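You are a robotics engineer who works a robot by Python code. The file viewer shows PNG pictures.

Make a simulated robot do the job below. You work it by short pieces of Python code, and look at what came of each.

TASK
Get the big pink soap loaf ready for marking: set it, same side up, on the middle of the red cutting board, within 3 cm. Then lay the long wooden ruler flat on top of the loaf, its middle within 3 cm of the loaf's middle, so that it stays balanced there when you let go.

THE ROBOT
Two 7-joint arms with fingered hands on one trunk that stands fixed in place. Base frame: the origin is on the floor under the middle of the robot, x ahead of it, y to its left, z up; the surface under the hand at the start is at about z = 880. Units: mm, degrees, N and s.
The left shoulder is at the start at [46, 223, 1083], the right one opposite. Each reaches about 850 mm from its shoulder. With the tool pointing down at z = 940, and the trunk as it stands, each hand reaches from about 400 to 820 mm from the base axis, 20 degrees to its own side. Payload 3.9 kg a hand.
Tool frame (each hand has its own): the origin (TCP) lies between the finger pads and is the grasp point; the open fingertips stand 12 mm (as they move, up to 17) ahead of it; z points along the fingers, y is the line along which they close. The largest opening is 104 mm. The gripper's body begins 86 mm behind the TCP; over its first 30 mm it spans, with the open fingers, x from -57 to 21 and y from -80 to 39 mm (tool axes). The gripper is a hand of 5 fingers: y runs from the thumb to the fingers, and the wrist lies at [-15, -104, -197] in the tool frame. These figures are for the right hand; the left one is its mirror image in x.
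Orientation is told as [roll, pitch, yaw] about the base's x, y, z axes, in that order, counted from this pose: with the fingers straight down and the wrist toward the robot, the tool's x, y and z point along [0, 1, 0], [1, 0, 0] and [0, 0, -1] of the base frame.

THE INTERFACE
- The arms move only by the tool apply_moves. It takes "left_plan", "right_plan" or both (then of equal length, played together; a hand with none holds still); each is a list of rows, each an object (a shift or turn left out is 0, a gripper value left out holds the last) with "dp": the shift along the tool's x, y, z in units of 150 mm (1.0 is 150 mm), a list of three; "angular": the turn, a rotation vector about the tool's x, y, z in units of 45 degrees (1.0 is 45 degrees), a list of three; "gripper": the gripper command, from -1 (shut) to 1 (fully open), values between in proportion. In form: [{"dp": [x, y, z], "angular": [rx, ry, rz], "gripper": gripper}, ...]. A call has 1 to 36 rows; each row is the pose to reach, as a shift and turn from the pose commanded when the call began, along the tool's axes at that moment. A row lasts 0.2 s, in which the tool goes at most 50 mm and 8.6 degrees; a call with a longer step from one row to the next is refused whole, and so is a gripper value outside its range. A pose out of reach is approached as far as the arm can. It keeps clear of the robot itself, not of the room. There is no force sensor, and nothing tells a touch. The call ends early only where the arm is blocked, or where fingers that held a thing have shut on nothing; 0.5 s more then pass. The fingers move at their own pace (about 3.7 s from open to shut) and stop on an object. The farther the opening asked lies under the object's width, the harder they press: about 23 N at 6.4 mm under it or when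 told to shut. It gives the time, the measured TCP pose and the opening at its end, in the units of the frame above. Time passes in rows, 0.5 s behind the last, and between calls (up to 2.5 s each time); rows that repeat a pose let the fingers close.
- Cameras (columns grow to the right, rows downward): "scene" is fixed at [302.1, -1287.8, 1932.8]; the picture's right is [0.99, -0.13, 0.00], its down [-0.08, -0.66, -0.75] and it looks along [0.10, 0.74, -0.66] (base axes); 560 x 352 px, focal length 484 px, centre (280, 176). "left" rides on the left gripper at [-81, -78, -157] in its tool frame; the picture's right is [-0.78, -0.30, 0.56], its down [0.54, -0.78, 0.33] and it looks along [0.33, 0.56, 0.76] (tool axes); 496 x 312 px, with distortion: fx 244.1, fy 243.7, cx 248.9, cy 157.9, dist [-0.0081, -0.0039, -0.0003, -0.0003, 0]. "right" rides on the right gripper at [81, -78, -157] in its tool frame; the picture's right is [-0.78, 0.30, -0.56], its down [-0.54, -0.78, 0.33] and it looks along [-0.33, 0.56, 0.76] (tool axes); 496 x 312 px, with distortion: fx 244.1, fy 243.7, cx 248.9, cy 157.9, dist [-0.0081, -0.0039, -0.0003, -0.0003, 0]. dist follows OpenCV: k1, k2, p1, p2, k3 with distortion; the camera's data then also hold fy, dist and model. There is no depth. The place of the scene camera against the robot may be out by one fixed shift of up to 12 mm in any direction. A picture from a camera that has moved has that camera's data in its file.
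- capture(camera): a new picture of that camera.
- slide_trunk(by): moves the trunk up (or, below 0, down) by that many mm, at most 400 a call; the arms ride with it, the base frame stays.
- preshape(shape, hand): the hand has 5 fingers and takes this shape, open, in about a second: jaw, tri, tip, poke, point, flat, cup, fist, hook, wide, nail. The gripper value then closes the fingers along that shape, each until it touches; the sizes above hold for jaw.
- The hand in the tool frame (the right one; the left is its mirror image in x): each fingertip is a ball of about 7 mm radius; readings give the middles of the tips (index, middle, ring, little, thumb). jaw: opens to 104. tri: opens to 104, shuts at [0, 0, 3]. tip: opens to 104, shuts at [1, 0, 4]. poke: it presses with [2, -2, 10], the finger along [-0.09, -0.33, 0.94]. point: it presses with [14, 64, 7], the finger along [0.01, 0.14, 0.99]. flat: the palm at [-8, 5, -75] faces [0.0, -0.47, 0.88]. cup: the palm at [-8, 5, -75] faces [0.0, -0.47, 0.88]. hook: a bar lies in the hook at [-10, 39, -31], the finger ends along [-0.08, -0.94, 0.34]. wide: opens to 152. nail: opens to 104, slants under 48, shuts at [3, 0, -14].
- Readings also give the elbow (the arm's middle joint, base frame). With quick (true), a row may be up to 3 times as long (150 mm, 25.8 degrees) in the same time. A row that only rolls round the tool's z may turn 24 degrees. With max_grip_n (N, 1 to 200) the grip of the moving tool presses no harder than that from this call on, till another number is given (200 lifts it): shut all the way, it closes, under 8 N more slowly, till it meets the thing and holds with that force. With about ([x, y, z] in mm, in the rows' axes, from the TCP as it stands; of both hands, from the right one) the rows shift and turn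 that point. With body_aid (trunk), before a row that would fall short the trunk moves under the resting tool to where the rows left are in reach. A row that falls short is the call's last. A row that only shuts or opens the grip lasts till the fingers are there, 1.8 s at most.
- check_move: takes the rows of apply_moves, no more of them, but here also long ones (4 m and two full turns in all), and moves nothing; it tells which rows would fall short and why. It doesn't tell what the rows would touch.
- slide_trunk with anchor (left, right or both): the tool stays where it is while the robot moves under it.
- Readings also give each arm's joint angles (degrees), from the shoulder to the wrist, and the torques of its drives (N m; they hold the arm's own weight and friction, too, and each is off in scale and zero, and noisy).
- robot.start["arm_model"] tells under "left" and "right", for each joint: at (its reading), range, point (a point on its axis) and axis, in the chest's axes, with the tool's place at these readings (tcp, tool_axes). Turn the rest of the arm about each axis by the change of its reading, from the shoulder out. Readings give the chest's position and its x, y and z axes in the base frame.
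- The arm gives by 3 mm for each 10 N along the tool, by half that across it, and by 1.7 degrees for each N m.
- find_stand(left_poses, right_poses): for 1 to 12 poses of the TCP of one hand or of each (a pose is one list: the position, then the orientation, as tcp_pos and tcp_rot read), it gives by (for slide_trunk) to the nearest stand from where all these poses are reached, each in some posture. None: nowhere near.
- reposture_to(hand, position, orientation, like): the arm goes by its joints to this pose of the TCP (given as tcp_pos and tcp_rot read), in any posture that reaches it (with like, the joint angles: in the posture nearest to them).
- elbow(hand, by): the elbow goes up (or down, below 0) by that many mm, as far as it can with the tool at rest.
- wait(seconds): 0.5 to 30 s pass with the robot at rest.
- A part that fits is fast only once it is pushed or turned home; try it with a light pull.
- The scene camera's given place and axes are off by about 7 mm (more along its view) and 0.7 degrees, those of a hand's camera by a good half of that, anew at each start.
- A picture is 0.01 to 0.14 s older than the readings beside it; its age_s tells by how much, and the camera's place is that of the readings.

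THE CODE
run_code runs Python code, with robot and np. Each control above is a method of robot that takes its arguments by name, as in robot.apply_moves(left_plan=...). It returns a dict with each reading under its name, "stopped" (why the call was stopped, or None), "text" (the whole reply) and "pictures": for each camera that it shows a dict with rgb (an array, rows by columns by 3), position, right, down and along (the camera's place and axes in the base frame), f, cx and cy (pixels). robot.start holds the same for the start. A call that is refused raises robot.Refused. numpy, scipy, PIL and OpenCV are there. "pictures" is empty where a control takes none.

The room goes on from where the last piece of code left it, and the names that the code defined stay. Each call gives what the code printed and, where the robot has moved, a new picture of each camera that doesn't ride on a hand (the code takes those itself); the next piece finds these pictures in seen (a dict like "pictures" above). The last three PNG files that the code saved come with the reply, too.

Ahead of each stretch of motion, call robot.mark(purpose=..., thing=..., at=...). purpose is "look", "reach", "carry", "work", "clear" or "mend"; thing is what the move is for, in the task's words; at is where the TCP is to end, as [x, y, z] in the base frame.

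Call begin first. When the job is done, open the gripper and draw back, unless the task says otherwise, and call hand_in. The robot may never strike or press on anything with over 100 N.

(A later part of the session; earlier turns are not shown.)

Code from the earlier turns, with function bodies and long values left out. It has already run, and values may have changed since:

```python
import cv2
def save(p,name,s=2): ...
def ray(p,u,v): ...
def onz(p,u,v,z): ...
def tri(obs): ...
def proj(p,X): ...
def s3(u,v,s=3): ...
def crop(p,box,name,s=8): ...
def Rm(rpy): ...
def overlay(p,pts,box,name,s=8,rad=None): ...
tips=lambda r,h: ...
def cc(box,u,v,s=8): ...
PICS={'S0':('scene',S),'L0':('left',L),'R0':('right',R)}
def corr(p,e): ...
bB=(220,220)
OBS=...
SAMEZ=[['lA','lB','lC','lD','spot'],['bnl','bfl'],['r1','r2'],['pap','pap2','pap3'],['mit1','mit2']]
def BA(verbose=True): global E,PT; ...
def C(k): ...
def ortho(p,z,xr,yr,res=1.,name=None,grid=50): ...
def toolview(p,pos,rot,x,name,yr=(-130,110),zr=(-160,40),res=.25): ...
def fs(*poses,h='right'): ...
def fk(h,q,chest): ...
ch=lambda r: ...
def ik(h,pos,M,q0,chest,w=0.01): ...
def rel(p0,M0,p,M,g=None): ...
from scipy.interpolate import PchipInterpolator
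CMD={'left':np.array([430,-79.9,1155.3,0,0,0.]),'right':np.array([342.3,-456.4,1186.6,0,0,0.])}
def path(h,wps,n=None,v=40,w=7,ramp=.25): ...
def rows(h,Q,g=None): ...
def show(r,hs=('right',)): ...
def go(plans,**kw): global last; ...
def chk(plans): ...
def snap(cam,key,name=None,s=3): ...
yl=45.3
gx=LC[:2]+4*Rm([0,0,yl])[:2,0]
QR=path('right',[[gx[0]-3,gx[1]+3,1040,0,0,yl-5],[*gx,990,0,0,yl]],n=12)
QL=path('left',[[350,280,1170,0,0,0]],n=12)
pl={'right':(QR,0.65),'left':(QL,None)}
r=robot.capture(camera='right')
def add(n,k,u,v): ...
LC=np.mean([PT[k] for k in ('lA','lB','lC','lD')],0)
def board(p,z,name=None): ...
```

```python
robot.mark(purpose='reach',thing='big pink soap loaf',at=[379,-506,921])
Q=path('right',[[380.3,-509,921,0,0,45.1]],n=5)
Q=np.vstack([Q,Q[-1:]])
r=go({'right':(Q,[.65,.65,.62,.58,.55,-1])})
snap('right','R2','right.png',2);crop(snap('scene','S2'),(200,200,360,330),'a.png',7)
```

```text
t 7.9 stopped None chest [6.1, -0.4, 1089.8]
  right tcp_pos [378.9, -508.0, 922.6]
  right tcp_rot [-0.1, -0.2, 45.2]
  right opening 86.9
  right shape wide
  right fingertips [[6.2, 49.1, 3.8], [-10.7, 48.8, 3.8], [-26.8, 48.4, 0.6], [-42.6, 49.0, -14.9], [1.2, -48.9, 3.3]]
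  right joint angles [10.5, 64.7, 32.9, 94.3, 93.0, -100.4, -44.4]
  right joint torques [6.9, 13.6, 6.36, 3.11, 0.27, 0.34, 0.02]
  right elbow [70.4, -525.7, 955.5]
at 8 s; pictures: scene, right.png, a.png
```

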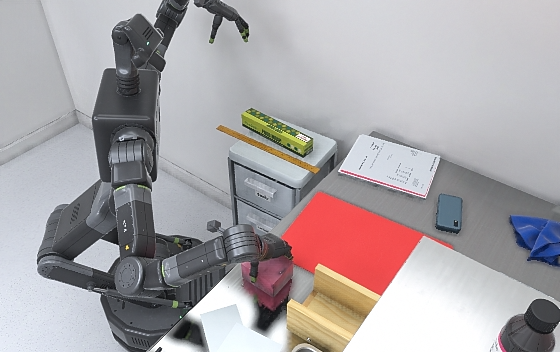

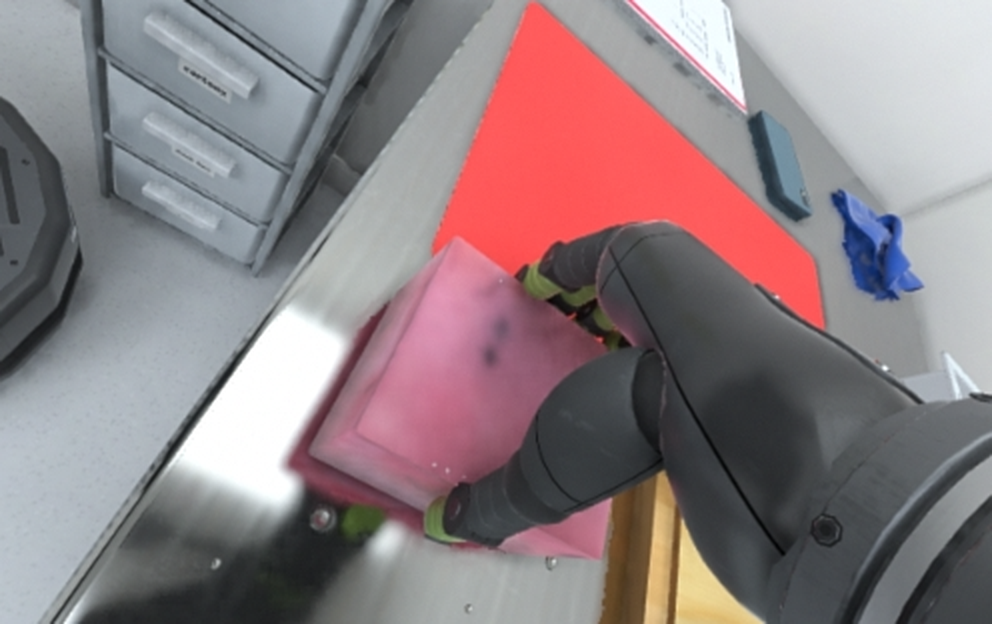

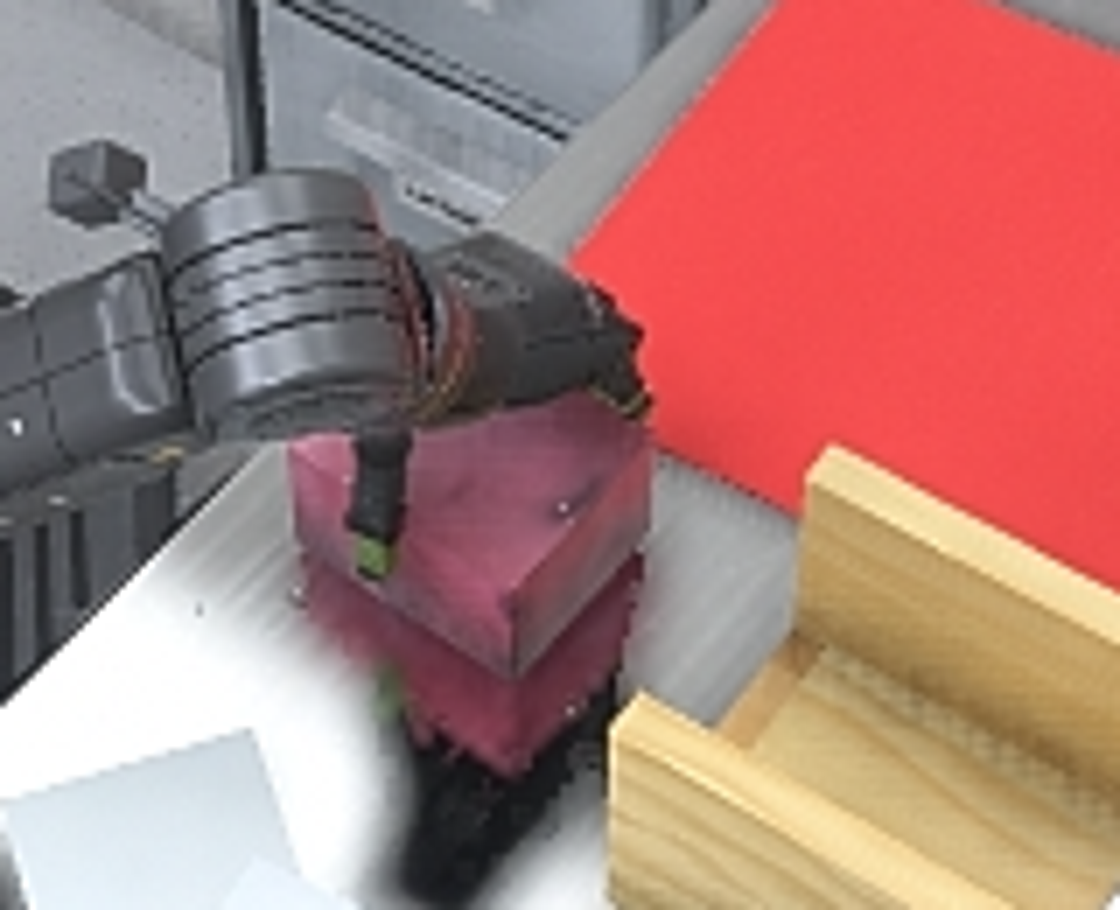

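```python
robot.mark(purpose='carry',thing='big pink soap loaf',at=[650,-450,925])
r=go({'right':(path('right',[[381,-508,936,0,0,45.1],[386,-502,955,0,0,45]],n=4),None)})
snap('right','R3','right.png',2);crop(snap('scene','S3'),(200,200,360,330),'a.png',7)
```

```text
t 9.0 stopped None chest [6.6, -1.3, 1089.8]
  right tcp_pos [383.9, -499.8, 955.8]
  right tcp_rot [0.1, -0.1, 45.2]
  right opening 85.8
  right shape wide
  right fingertips [[5.8, 48.4, 3.6], [-10.7, 48.8, 3.8], [-27.9, 48.6, 0.1], [-42.8, 47.3, -15.1], [1.2, -48.9, 3.3]]
  right joint angles [14.9, 69.1, 29.4, 94.1, 96.5, -100.5, -40.7]
  right joint torques [10.69, 15.36, 8.48, 3.19, 0.84, 0.94, 0.02]
  right elbow [75.3, -533.2, 979.0]
at 9 s; pictures: scene, right.png, a.png
```

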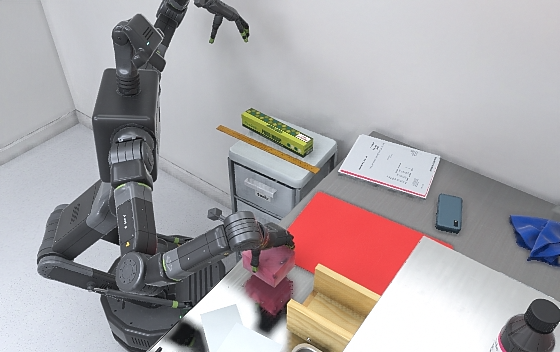

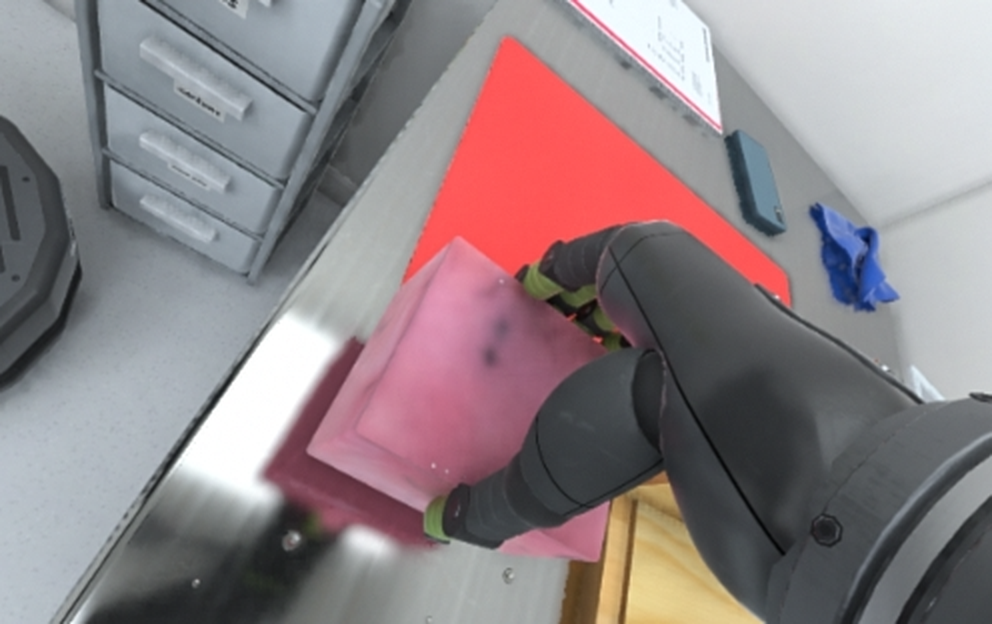

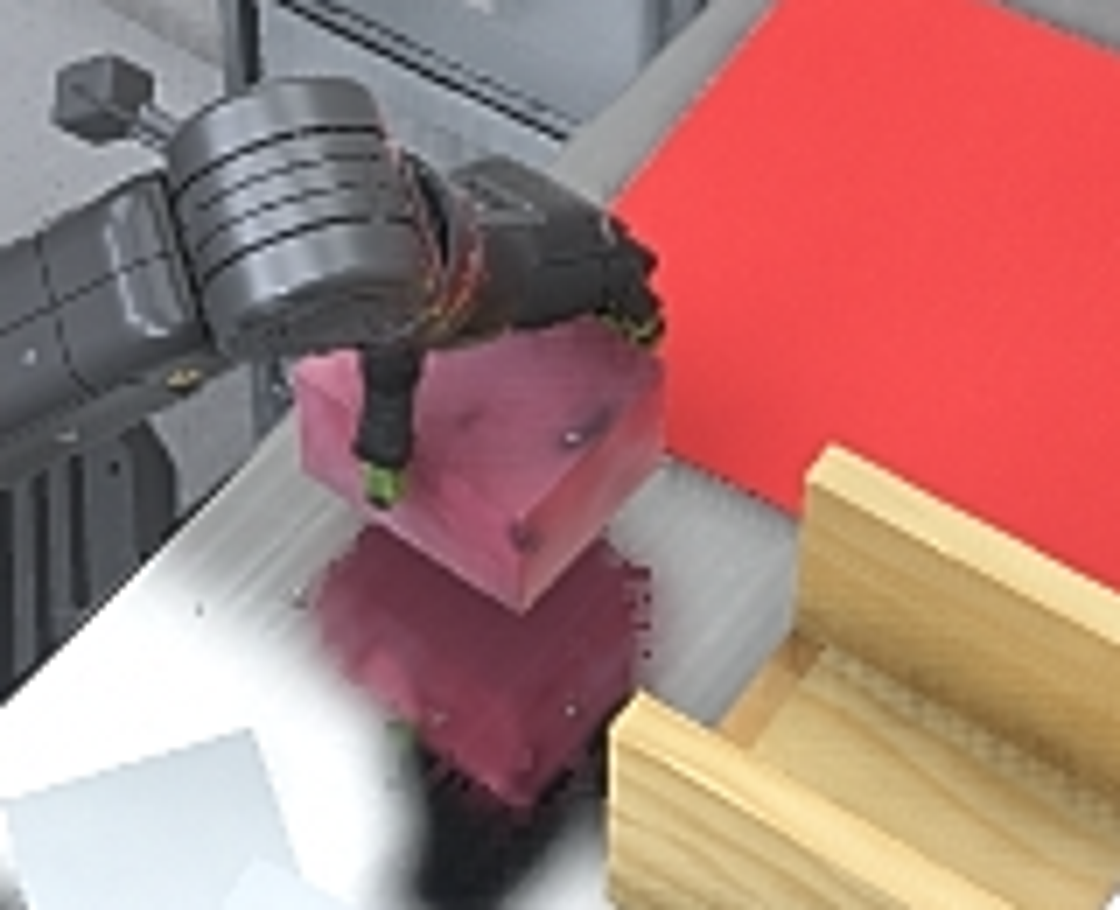

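```python
p=C('R3');pos=np.array(last['right_tcp_pos']);M=Rm(last['right_tcp_rot'])
cs=[M.T@(onz(p,*s3(u,v,2),pos[2]+16.5)-pos) for u,v in ((456,236),(355,433),(601,560))]
print(np.round(cs,1));off=(cs[0]+cs[2])/2;print(off)
BC=np.array([652.4,-453.1]);yd=30
T=BC-(Rm([0,0,yd])@off)[:2];print(T)
Q=path('right',[[450,-445,962,0,0,42],[560,-432,958,0,0,35],[T[0]-8,T[1]+2,944,0,0,yd+.5],[T[0]+1,T[1]-1,934,0,0,yd]],v=32)
print(len(Q))
if chk({'right':(Q,None)}):
    r=go({'right':(Q,None)})
    snap('right','R4','right.png',2);crop(snap('scene','S4'),(260,160,460,320),'a.png',6)
```

```text
[[ 47.2  44.6 -16.3]
 [ 47.8 -41.2 -16.5]
 [-55.8 -41.3 -16.7]]
[ -4.29220616   1.64676673 -16.50466743]
[ 648.8277551  -450.20622379]
13
every row is in reach
right fingertips at the last pose, as now bent (base frame): [[686.0, -420.0, 930.0], [695.0, -435.0, 930.0], [703.0, -450.0, 934.0], [711.0, -463.0, 949.0], [605.0, -473.0, 930.0]]
t 12.7 stopped None chest [8.9, -1.1, 1088.8]
  right tcp_pos [647.6, -449.5, 935.1]
  right tcp_rot [0.0, 0.2, 30.3]
  right opening 86.5
  right shape wide
  right fingertips [[6.2, 48.0, 4.7], [-11.4, 47.6, 4.0], [-28.4, 46.7, 0.5], [-42.9, 46.2, -13.8], [-0.7, -50.1, 3.8]]
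  right joint angles [80.5, 41.9, -28.1, 45.8, 67.0, -85.1, -39.7]
  right joint torques [24.83, 4.65, 5.99, 7.97, 0.84, 0.9, 0.04]
  right elbow [289.3, -433.8, 1029.1]
at 13 s; pictures: scene, right.png, a.png
```

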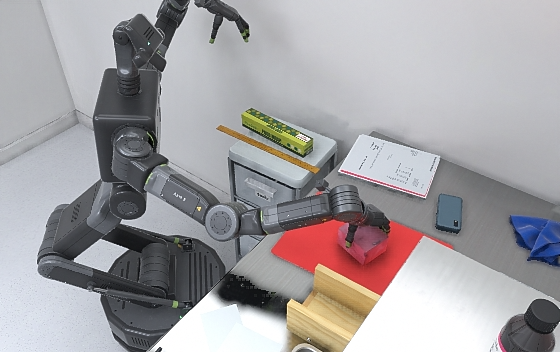

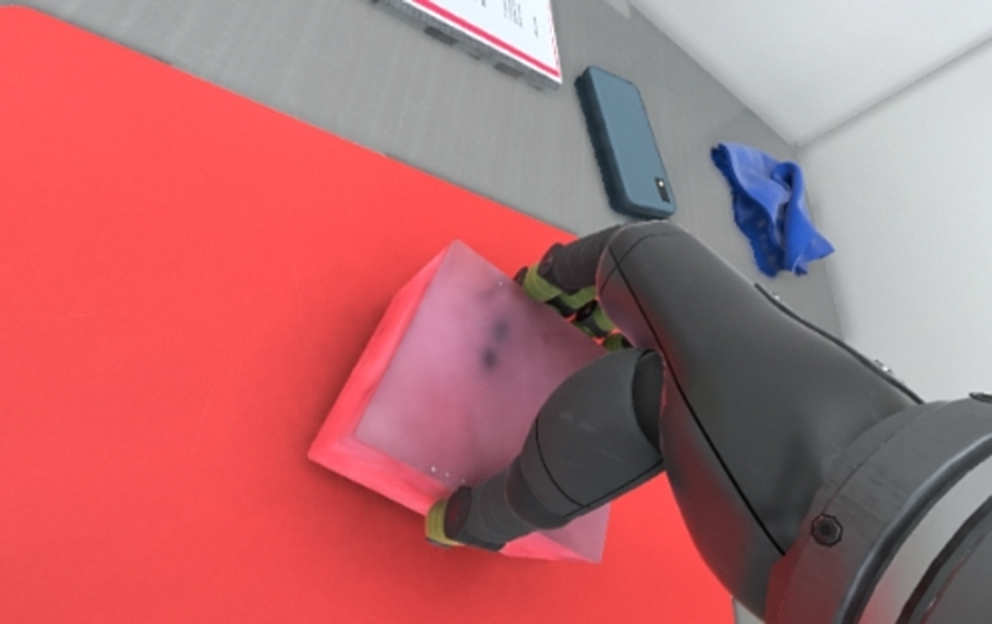

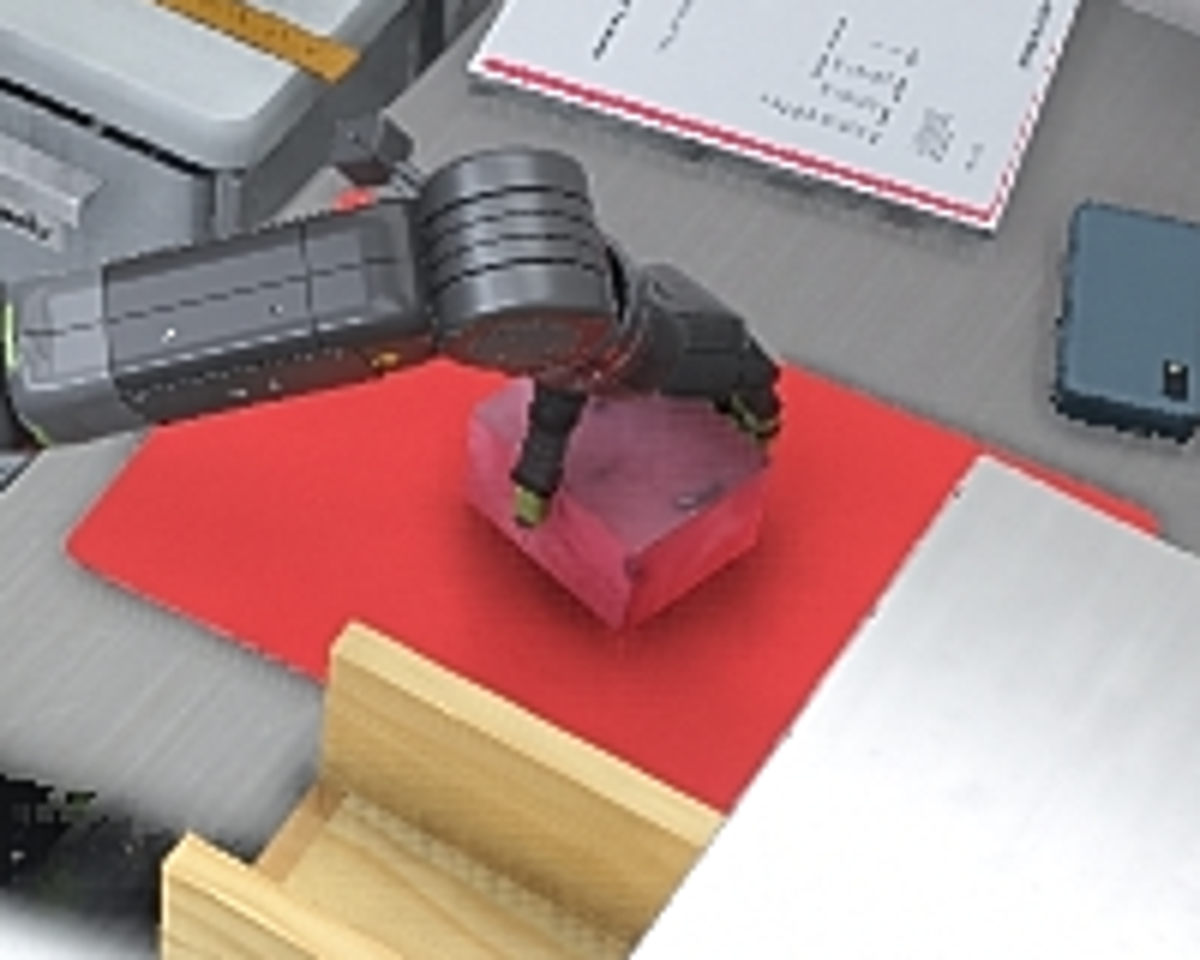

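```python
c=CMD['right'].copy();c[0]+=1;c[2]=922.5
r=go({'right':(path('right',[c],n=3),None)})
snap('right','R5','right.png',2);crop(snap('scene','S5'),(260,160,460,320),'a.png',6)
```

```text
t 14.1 stopped None chest [8.6, -1.0, 1088.9]
  right tcp_pos [648.7, -448.7, 925.1]
  right tcp_rot [-0.1, 0.0, 30.3]
  right opening 86.5
  right shape wide
  right fingertips [[6.2, 48.0, 4.7], [-11.4, 47.6, 4.0], [-28.4, 46.7, 0.5], [-42.9, 46.2, -13.8], [-0.7, -50.1, 3.8]]
  right joint angles [79.0, 41.9, -27.8, 46.2, 67.2, -83.9, -40.0]
  right joint torques [22.72, 4.35, 5.21, 7.35, 0.83, 0.57, 0.05]
  right elbow [288.4, -436.2, 1022.4]
at 14 s; pictures: scene, right.png, a.png
```

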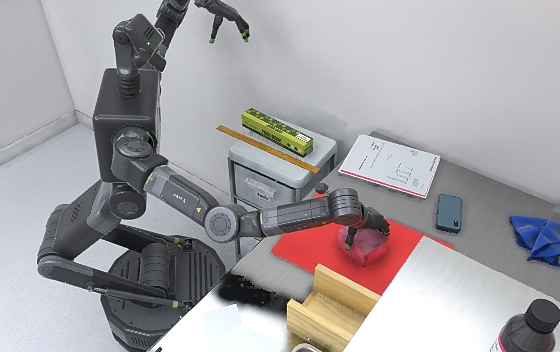

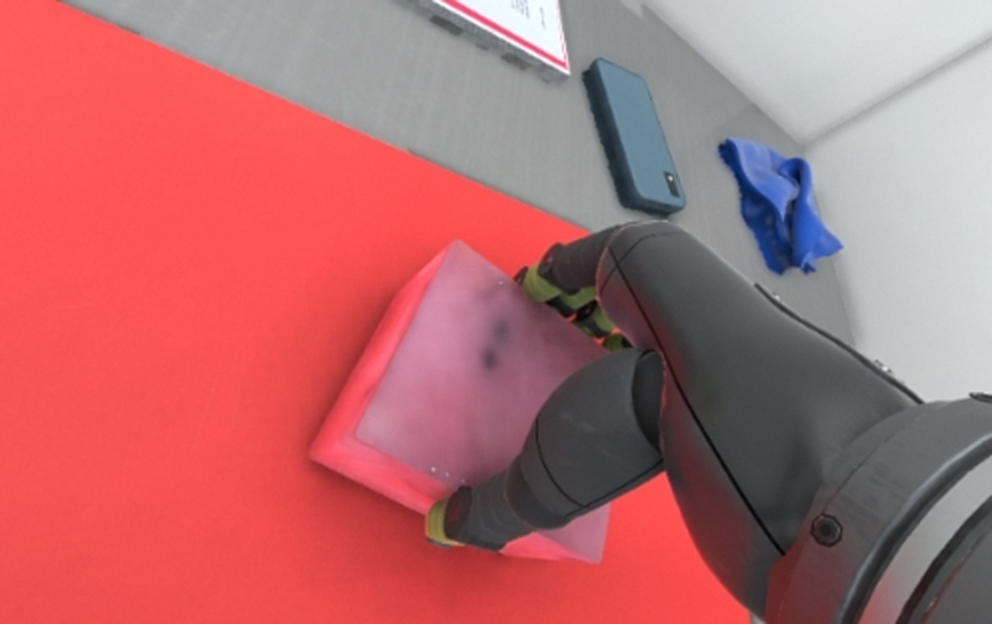

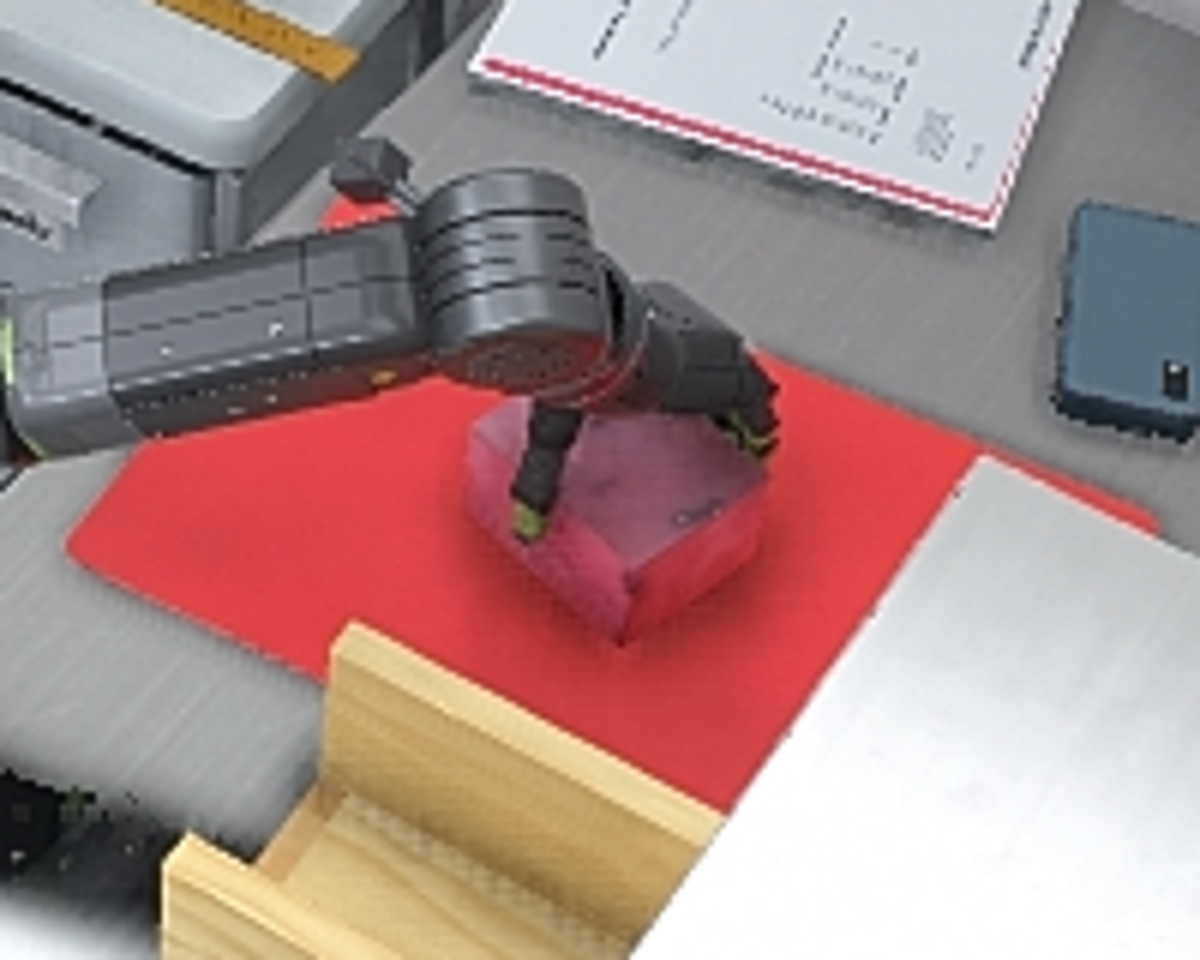

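```python
robot.mark(purpose='clear',thing='big pink soap loaf',at=[642,-440,990])
c=CMD['right'].copy()
Q=np.vstack([c,path('right',[[c[0],c[1],955,0,0,30],[644,-441,990,0,0,30]],n=4)])
r=go({'right':(Q,0.5)})
snap('right','R6','right.png',3);crop(snap('scene','S6'),(260,160,460,320),'a.png',6)
```

```text
t 16.8 stopped None chest [8.0, -0.3, 1088.9]
  right tcp_pos [641.2, -437.8, 990.4]
  right tcp_rot [-0.2, 0.1, 30.3]
  right opening 115.3
  right shape wide
  right fingertips [[6.0, 64.1, -0.5], [-11.2, 64.0, 0.8], [-28.2, 64.2, -2.2], [-43.0, 62.4, -22.5], [0.0, -64.7, -1.6]]
  right joint angles [86.1, 41.3, -28.4, 47.4, 65.4, -90.5, -36.1]
  right joint torques [21.16, 3.29, 4.36, 5.92, 0.54, 0.55, -0.01]
  right elbow [298.6, -431.6, 1054.5]
at 17 s; pictures: scene, right.png, a.png
```

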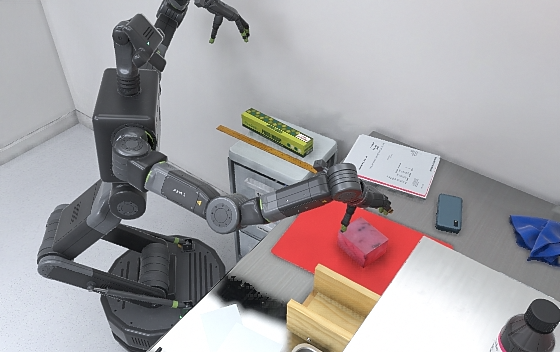

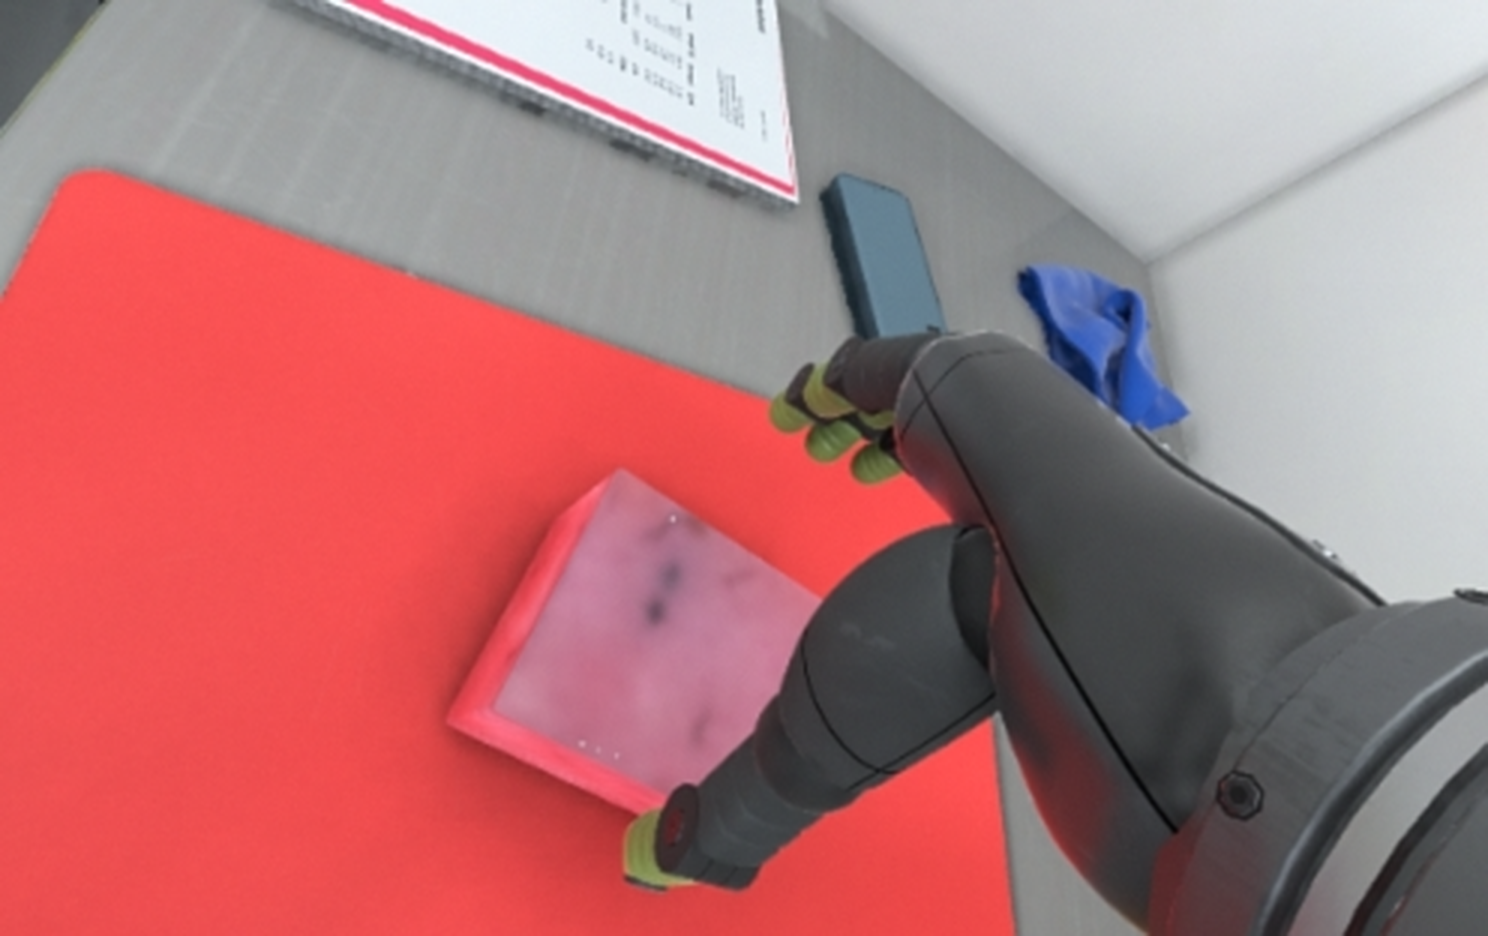

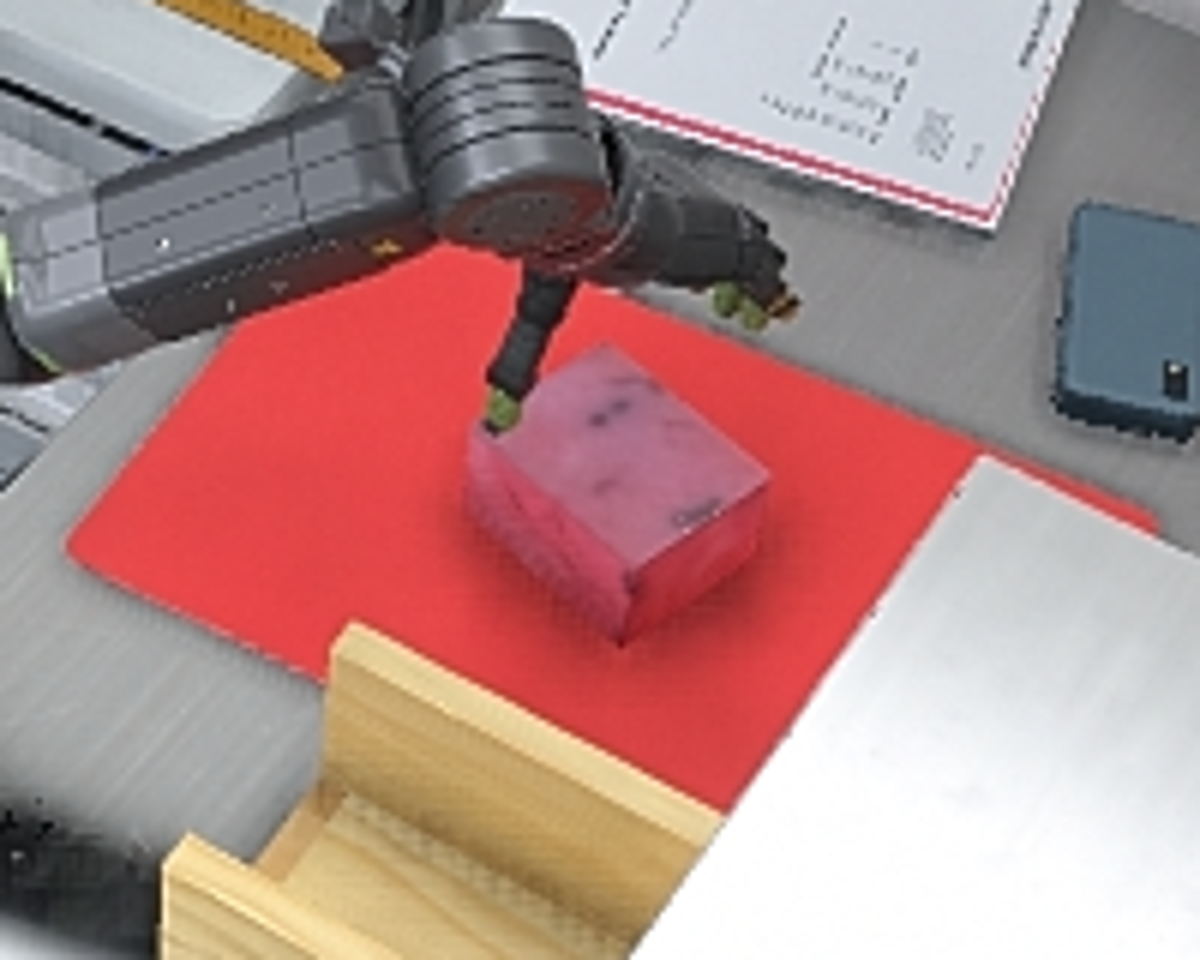

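```python
b6=(260,160)
OBS['nA']=[('S6',*cc(b6,607,342,6)),('R6',*s3(621,467))]
OBS['nD']=[('S6',*cc(b6,467,428,6)),('R6',*s3(491,709))]
OBS['nspot']=[('S6',*cc(b6,598,420,6)),('R6',*s3(656,611))]
OBS['nC']=[('S6',*cc(b6,627,573,6)),('R5',*s3(601,564,2))]
add('pap2','R6',799,203)
SAMEZ.append(['nA','nD','nspot','nC'])
BA(False)
for k in ('nA','nD','nC','nspot','lA','r1','r2','r3','r4','bnl'): print(k,PT[k].round(1))
NC=(PT['nA']+PT['nC'])/2;print('loaf',NC,board(C('R0'),PT['bnl'][2]))
RC=np.mean([PT[k] for k in ('r1','r2','r3','r4')],0);d=PT['r3']+PT['r4']-PT['r1']-PT['r2'];yr=np.degrees(np.arctan2(d[1],d[0]))-90
print(RC,yr)
G=RC-3*Rm([0,0,yr])[:,0]
Q=path('right',[[560,-200,985,0,0,38],[470,60,925,0,0,yr-1],[G[0],G[1]-2,870,0,0,yr]],v=44)
print(len(Q))
if chk({'right':(np.vstack([Q,[G[0],G[1],805,0,0,yr]]),None)}):
    robot.mark(purpose='reach',thing='long wooden ruler',at=[float(G[0]),float(G[1]),808])
    r=robot.preshape(shape='nail',hand='right');show(r)
    r=go({'right':(Q,-0.23)})
    snap('right','R7','right.png',3);snap('left','L7','left.png',3);crop(snap('scene','S7'),(190,50,350,190),'a.png',7)
```

```text
nA [ 664.2 -385.   938.3]
nD [ 587.7 -427.5  938.2]
nC [ 641.8 -520.3  938.4]
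nspot [ 646.8 -432.1  938.3]
lA [ 377.1 -441.1  938. ]
r1 [630.6 -25.6 811.2]
r2 [610.4 -46.8 811.1]
r3 [294.2 286.2 811.2]
r4 [275.6 264.5 811.1]
bnl [ 581.2 -206.7  881.8]
loaf [ 652.99216238 -452.62751503  938.33167947] ((653.8174438476562, -453.10491943359375), (287.42962646484375, 426.97760009765625), 50.38370132446289)
[452.69737946 119.57961774 811.16503726] 47.13105108327983
19
every row is in reach
right fingertips at the last pose, as now bent (base frame): [[492.0, 170.0, 806.0], [504.0, 158.0, 804.0], [517.0, 147.0, 807.0], [526.0, 135.0, 827.0], [408.0, 71.0, 806.0]]
t 17.7 stopped None chest [8.0, -0.3, 1088.9]
  right tcp_pos [641.5, -438.2, 990.5]
  right tcp_rot [-0.2, 0.0, 30.3]
  right opening 92.8
  right shape nail
  right fingertips [[0.2, 58.8, 1.8], [-9.2, -3.6, -45.4], [-25.6, -6.9, -52.5], [-36.6, -9.6, -55.5], [0.0, -60.4, 2.4]]
  right joint angles [86.2, 41.3, -28.4, 47.1, 65.4, -90.4, -36.2]
  right joint torques [21.27, 3.15, 4.03, 5.79, 0.45, 0.53, -0.04]
  right elbow [296.5, -434.6, 1053.6]
t 22.5 stopped None chest [8.4, 2.3, 1087.8]
  right tcp_pos [451.8, 118.5, 871.7]
  right tcp_rot [0.1, 0.3, 47.1]
  right opening 39.0
  right shape nail
  right fingertips [[1.9, 27.6, -13.9], [-9.4, -2.8, -46.9], [-24.7, -7.3, -54.6], [-35.4, -8.6, -62.6], [1.7, -27.1, -15.4]]
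  right joint angles [68.3, 5.2, -61.0, 102.0, 43.4, -87.2, 30.6]
  right joint torques [18.13, -0.87, 7.17, 4.32, -0.14, 0.59, -0.05]
  right elbow [339.2, -236.2, 933.7]
at 23 s; pictures: scene, right.png, left.png, a.png
```

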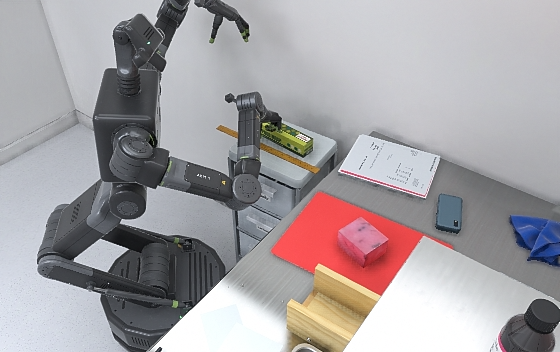

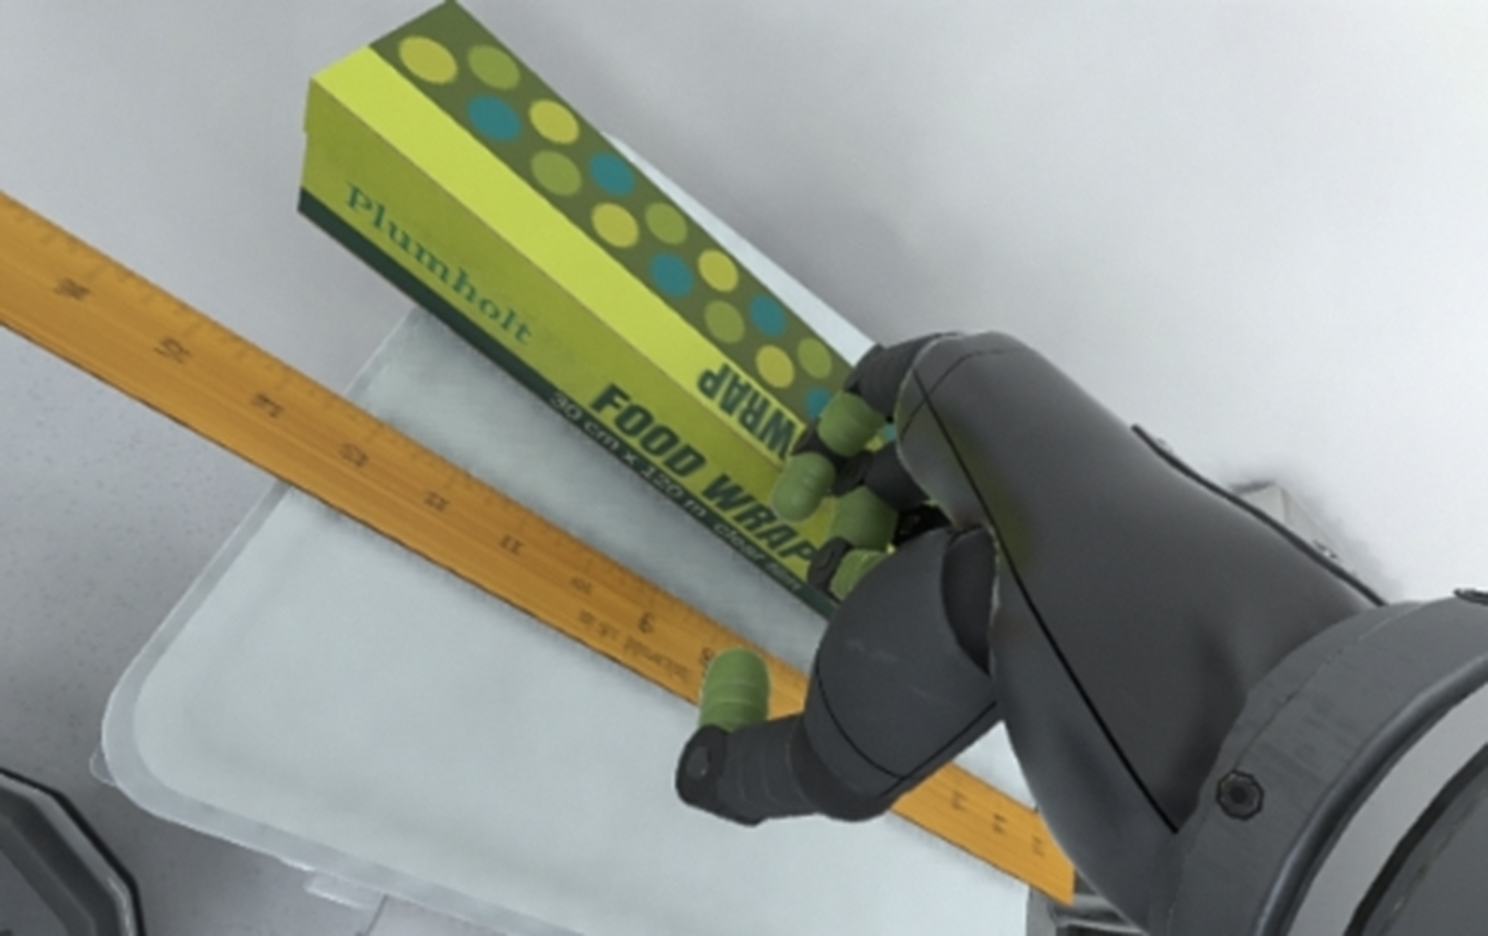

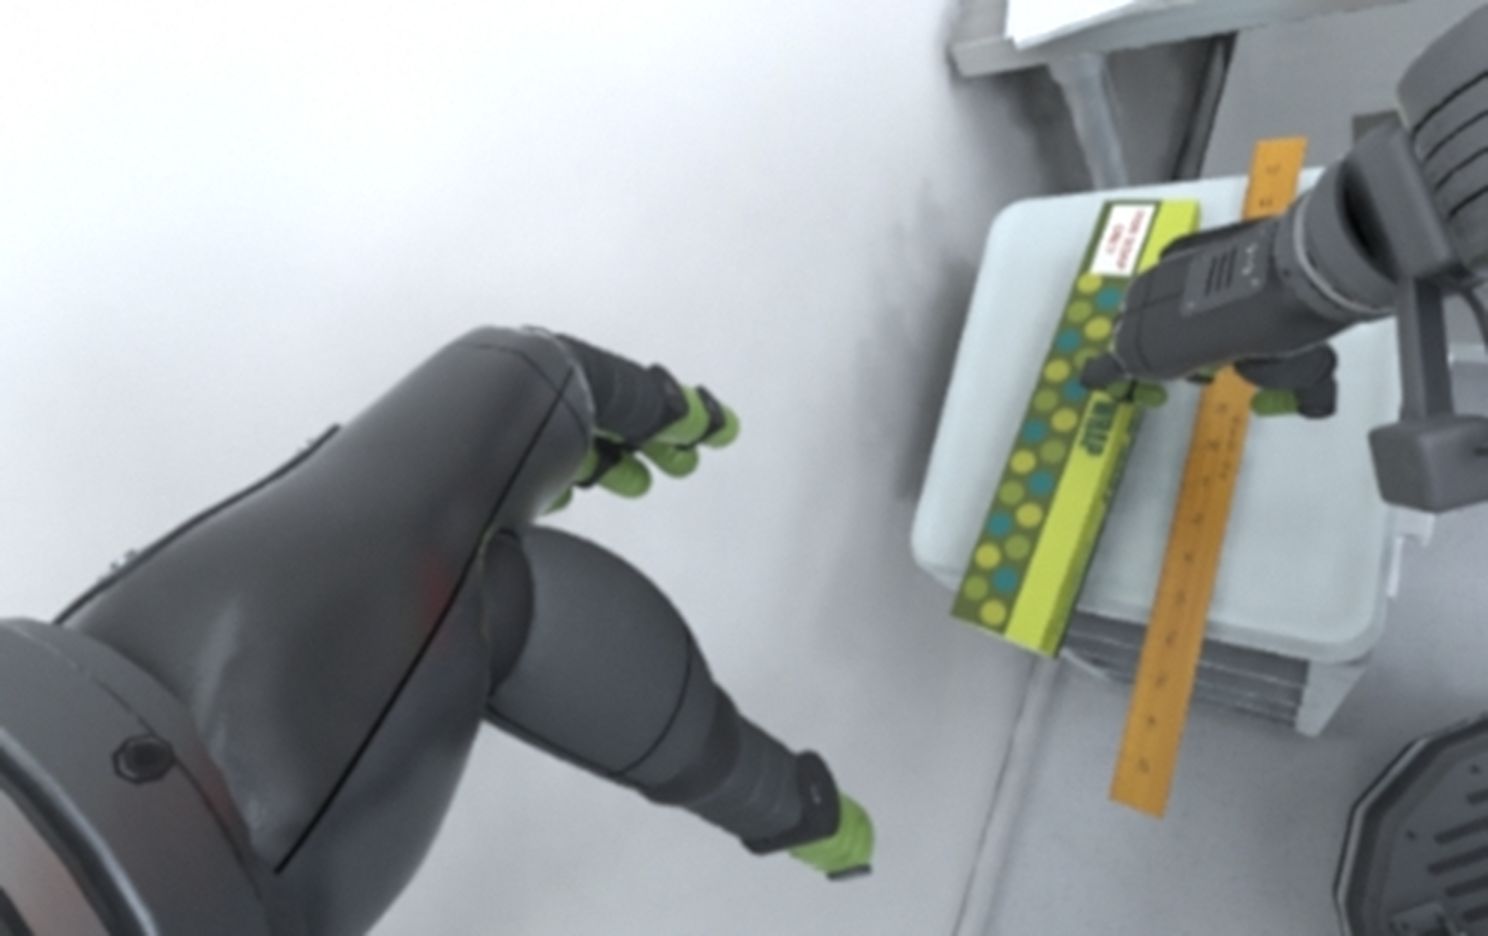

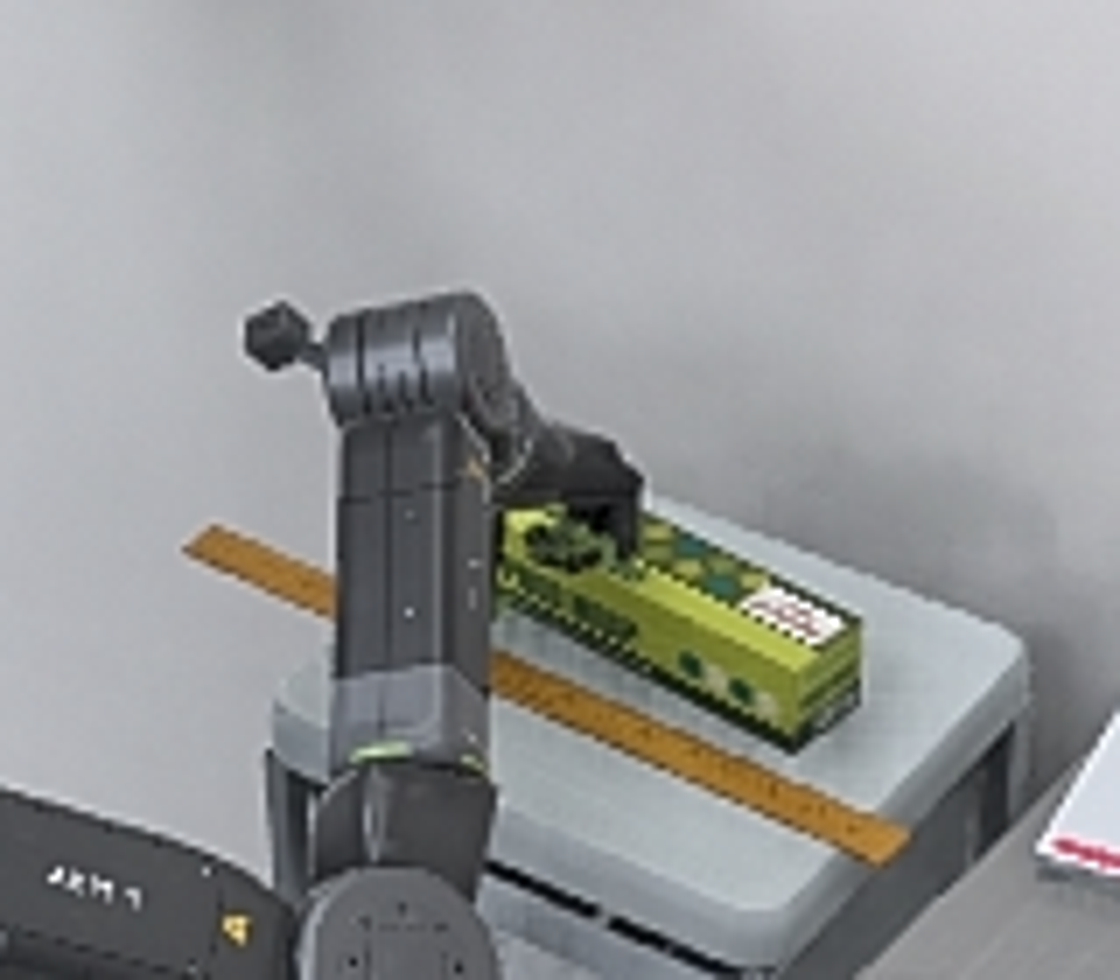

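```python
add('box4','R7',310,77);add('box3','R7',452,-2);add('r2','R7',1074,908)
add('box6','R7',297,208);OBS['box6'].append(('S1',*cc((205,100),371,255,10)));OBS['box6'].append(('L1',*cc((300,30),262,945,5)))
for n,(a,b) in {'n16':((72,288),(413,1054)),'n15':((171,351),(429,983)),'n14':((267,405),(446,914)),'n13':((354,456),(462,847)),'n12':((436,501),(476,780)),'n11':((511,545),(491,716)),'n10':((581,585),(506,654)),'n9':((646,622),(520,593)),'n3':((958,800),(594,243)),'n2':((999,823),(604,188)),'n1':((1038,846),(616,135))}.items():
    OBS[n]=[('R7',*s3(*a)),('L1',*cc((300,30),*b,5))];SAMEZ[2].append(n)
BA()
r7=last;pos=np.array(r7['right_tcp_pos']);M=Rm([0,0,r7['right_tcp_rot'][2]])
for k in ('box4','box5','box2','box6','r1','r2','r3','r4','n9'): print(k,(M.T@(PT[k]-pos)).round(1))
toolview(C('L7'),pos,r7['right_tcp_rot'],5,'a.png',zr=(-120,80))
toolview(C('R7'),pos,r7['right_tcp_rot'],5,'b.png',zr=(-120,80))
crop(PICS['R7'][1],(20,90,240,312),'c.png',5)
```

```text
{'scene': array([-3.26,  0.82,  8.76, -0.36,  0.87,  0.26]), 'left': array([ 0.04,  0.12, -0.45, -0.43, -0.25,  0.09]), 'right': array([ 0.5 ,  2.81, -5.25, -0.03, -0.14, -0.04])}
lA [ 376.9 -441.5  938.2] [0.9 0.8 1.5] [0.4, 0.3, 0.2]
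lB [ 451.2 -514.6  938.1] [1.1 0.8 1.5] [0.3, 0.2, 0.3]
lC [ 389.8 -576.1  938.1] [1.2 1.2 1.5] [0.2, 0.1]
lD [ 315.5 -501.6  938.2] [0.8 0.7 1.5] [0.1, 0.7, 0.3]
lDb [ 317.  -501.8  878.7] [0.9 0.8 2.7] [0.5, 0.8, 0.5]
spot [ 373.4 -491.1  938.1] [0.9 0.7 1.5] [0.2, 0.2, 0.2]
mit1 [ 501.9 -563.8  983. ] [1.4 1.3 1.8] [0.7, 0.5]
mit2 [ 490.9 -575.6  983. ] [1.4 1.3 1.8] [0.6, 0.5]
bnl [ 581.1 -206.2  881.5] [1.3 1.  1.9] [0.8, 0.2, 0.6, 0.6]
bfl [ 914.3 -477.9  881.5] [2.2 1.8 1.9] [0.2, 0.3]
r1 [630.3 -25.1 810.9] [1.3 1.1 1.5] [0.4, 0.4, 0.1, 0.1]
r2 [610.  -46.4 810.9] [1.2 1.  1.4] [0.3, 0.5, 0.3, 0.4, 0.2]
pap [ 661.9 -128.5  885. ] [1.7 1.3 2.1] [0.8, 0.0, 0.3, 0.6]
pap2 [ 900.9 -287.9  886.3] [2.2 1.2 2.1] [0.7, 0.4, 0.1, 0.4, 0.1]
pap3 [1026.4  -99.   886.7] [2.8 2.2 2.2] [0.2, 1.0, 0.9]
box1 [623.1  84.2 864.7] [1.4 1.2 1.6] [0.5, 0.5, 0.3]
box2 [582.1  45.9 811.5] [1.5 1.2 2.3] [0.3, 0.2, 0.2]
r3 [294.3 287.4 810.9] [1.3 1.3 1.5] [0.1, 0.4]
r4 [275.7 265.7 810.9] [1.2 1.3 1.5] [0.1, 0.3]
box3 [421.2 311.7 864.8] [1.1 1.3 1.6] [0.2, 0.3, 0.2]
box4 [377.5 273.3 864.7] [1.  1.2 1.6] [0.9, 0.1, 0.3]
box5 [580.6  44.6 864.6] [1.6 1.3 1.6] [0.2, 0.6]
pap4 [786.8  57.9 882.3] [3.  1.8 3.1] [0.8, 1.5]
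nA [ 663.7 -385.4  938.7] [1.2 0.8 1.7] [0.1, 0.0]
nD [ 587.6 -428.   938.7] [0.9 0.7 1.7] [0.5, 0.1]
nspot [ 646.6 -432.4  938.7] [1.1 0.8 1.7] [0.1, 0.0]
nC [ 641.6 -520.2  938.8] [1.2 1.1 1.7] [2.1, 0.4]
box6 [378.3 271.5 813.5] [1.  1.6 2.5] [0.1, 0.2, 0.2]
n16 [323.5 244.6 810.9] [0.8 0.9 1.5] [0.1, 0.3]
n15 [341.7 226.2 810.9] [0.9 0.9 1.5] [0.2, 0.4]
n14 [360.6 208.7 810.9] [0.9 0.9 1.5] [0.0, 0.1]
n13 [379.1 191.1 810.9] [1.  0.8 1.5] [0.1, 0.1]
n12 [398.1 174.1 810.9] [1.  0.8 1.5] [0.2, 0.3]
n11 [416.5 156.5 810.9] [1.  0.8 1.5] [0.1, 0.2]
n10 [435.  139.1 810.9] [1.1 0.8 1.5] [0.1, 0.2]
n9 [453.5 121.8 810.9] [1.1 0.8 1.5] [0.2, 0.3]
n3 [565.4  17.6 810.9] [1.4 1.  1.5] [0.1, 0.1]
n2 [5.841e+02 6.000e-01 8.109e+02] [1.5 1.  1.5] [0.2, 0.3]
n1 [602.4 -16.9 810.9] [1.6 1.1 1.5] [0.3, 0.3]
box4 [159.8  62.8   7. ]
box5 [-144.7   33.6    7.1]
box2 [-144.9   35.5   60.2]
box6 [158.   62.   58.2]
r1 [-228.5   16.4   60.8]
r2 [-228.2  -13.1   60.8]
r3 [230.3  16.5  60.8]
r4 [229.2 -12.   60.8]
n9 [ 1.   3.6 60.8]
at 23 s; pictures: a.png, b.png, c.png
```

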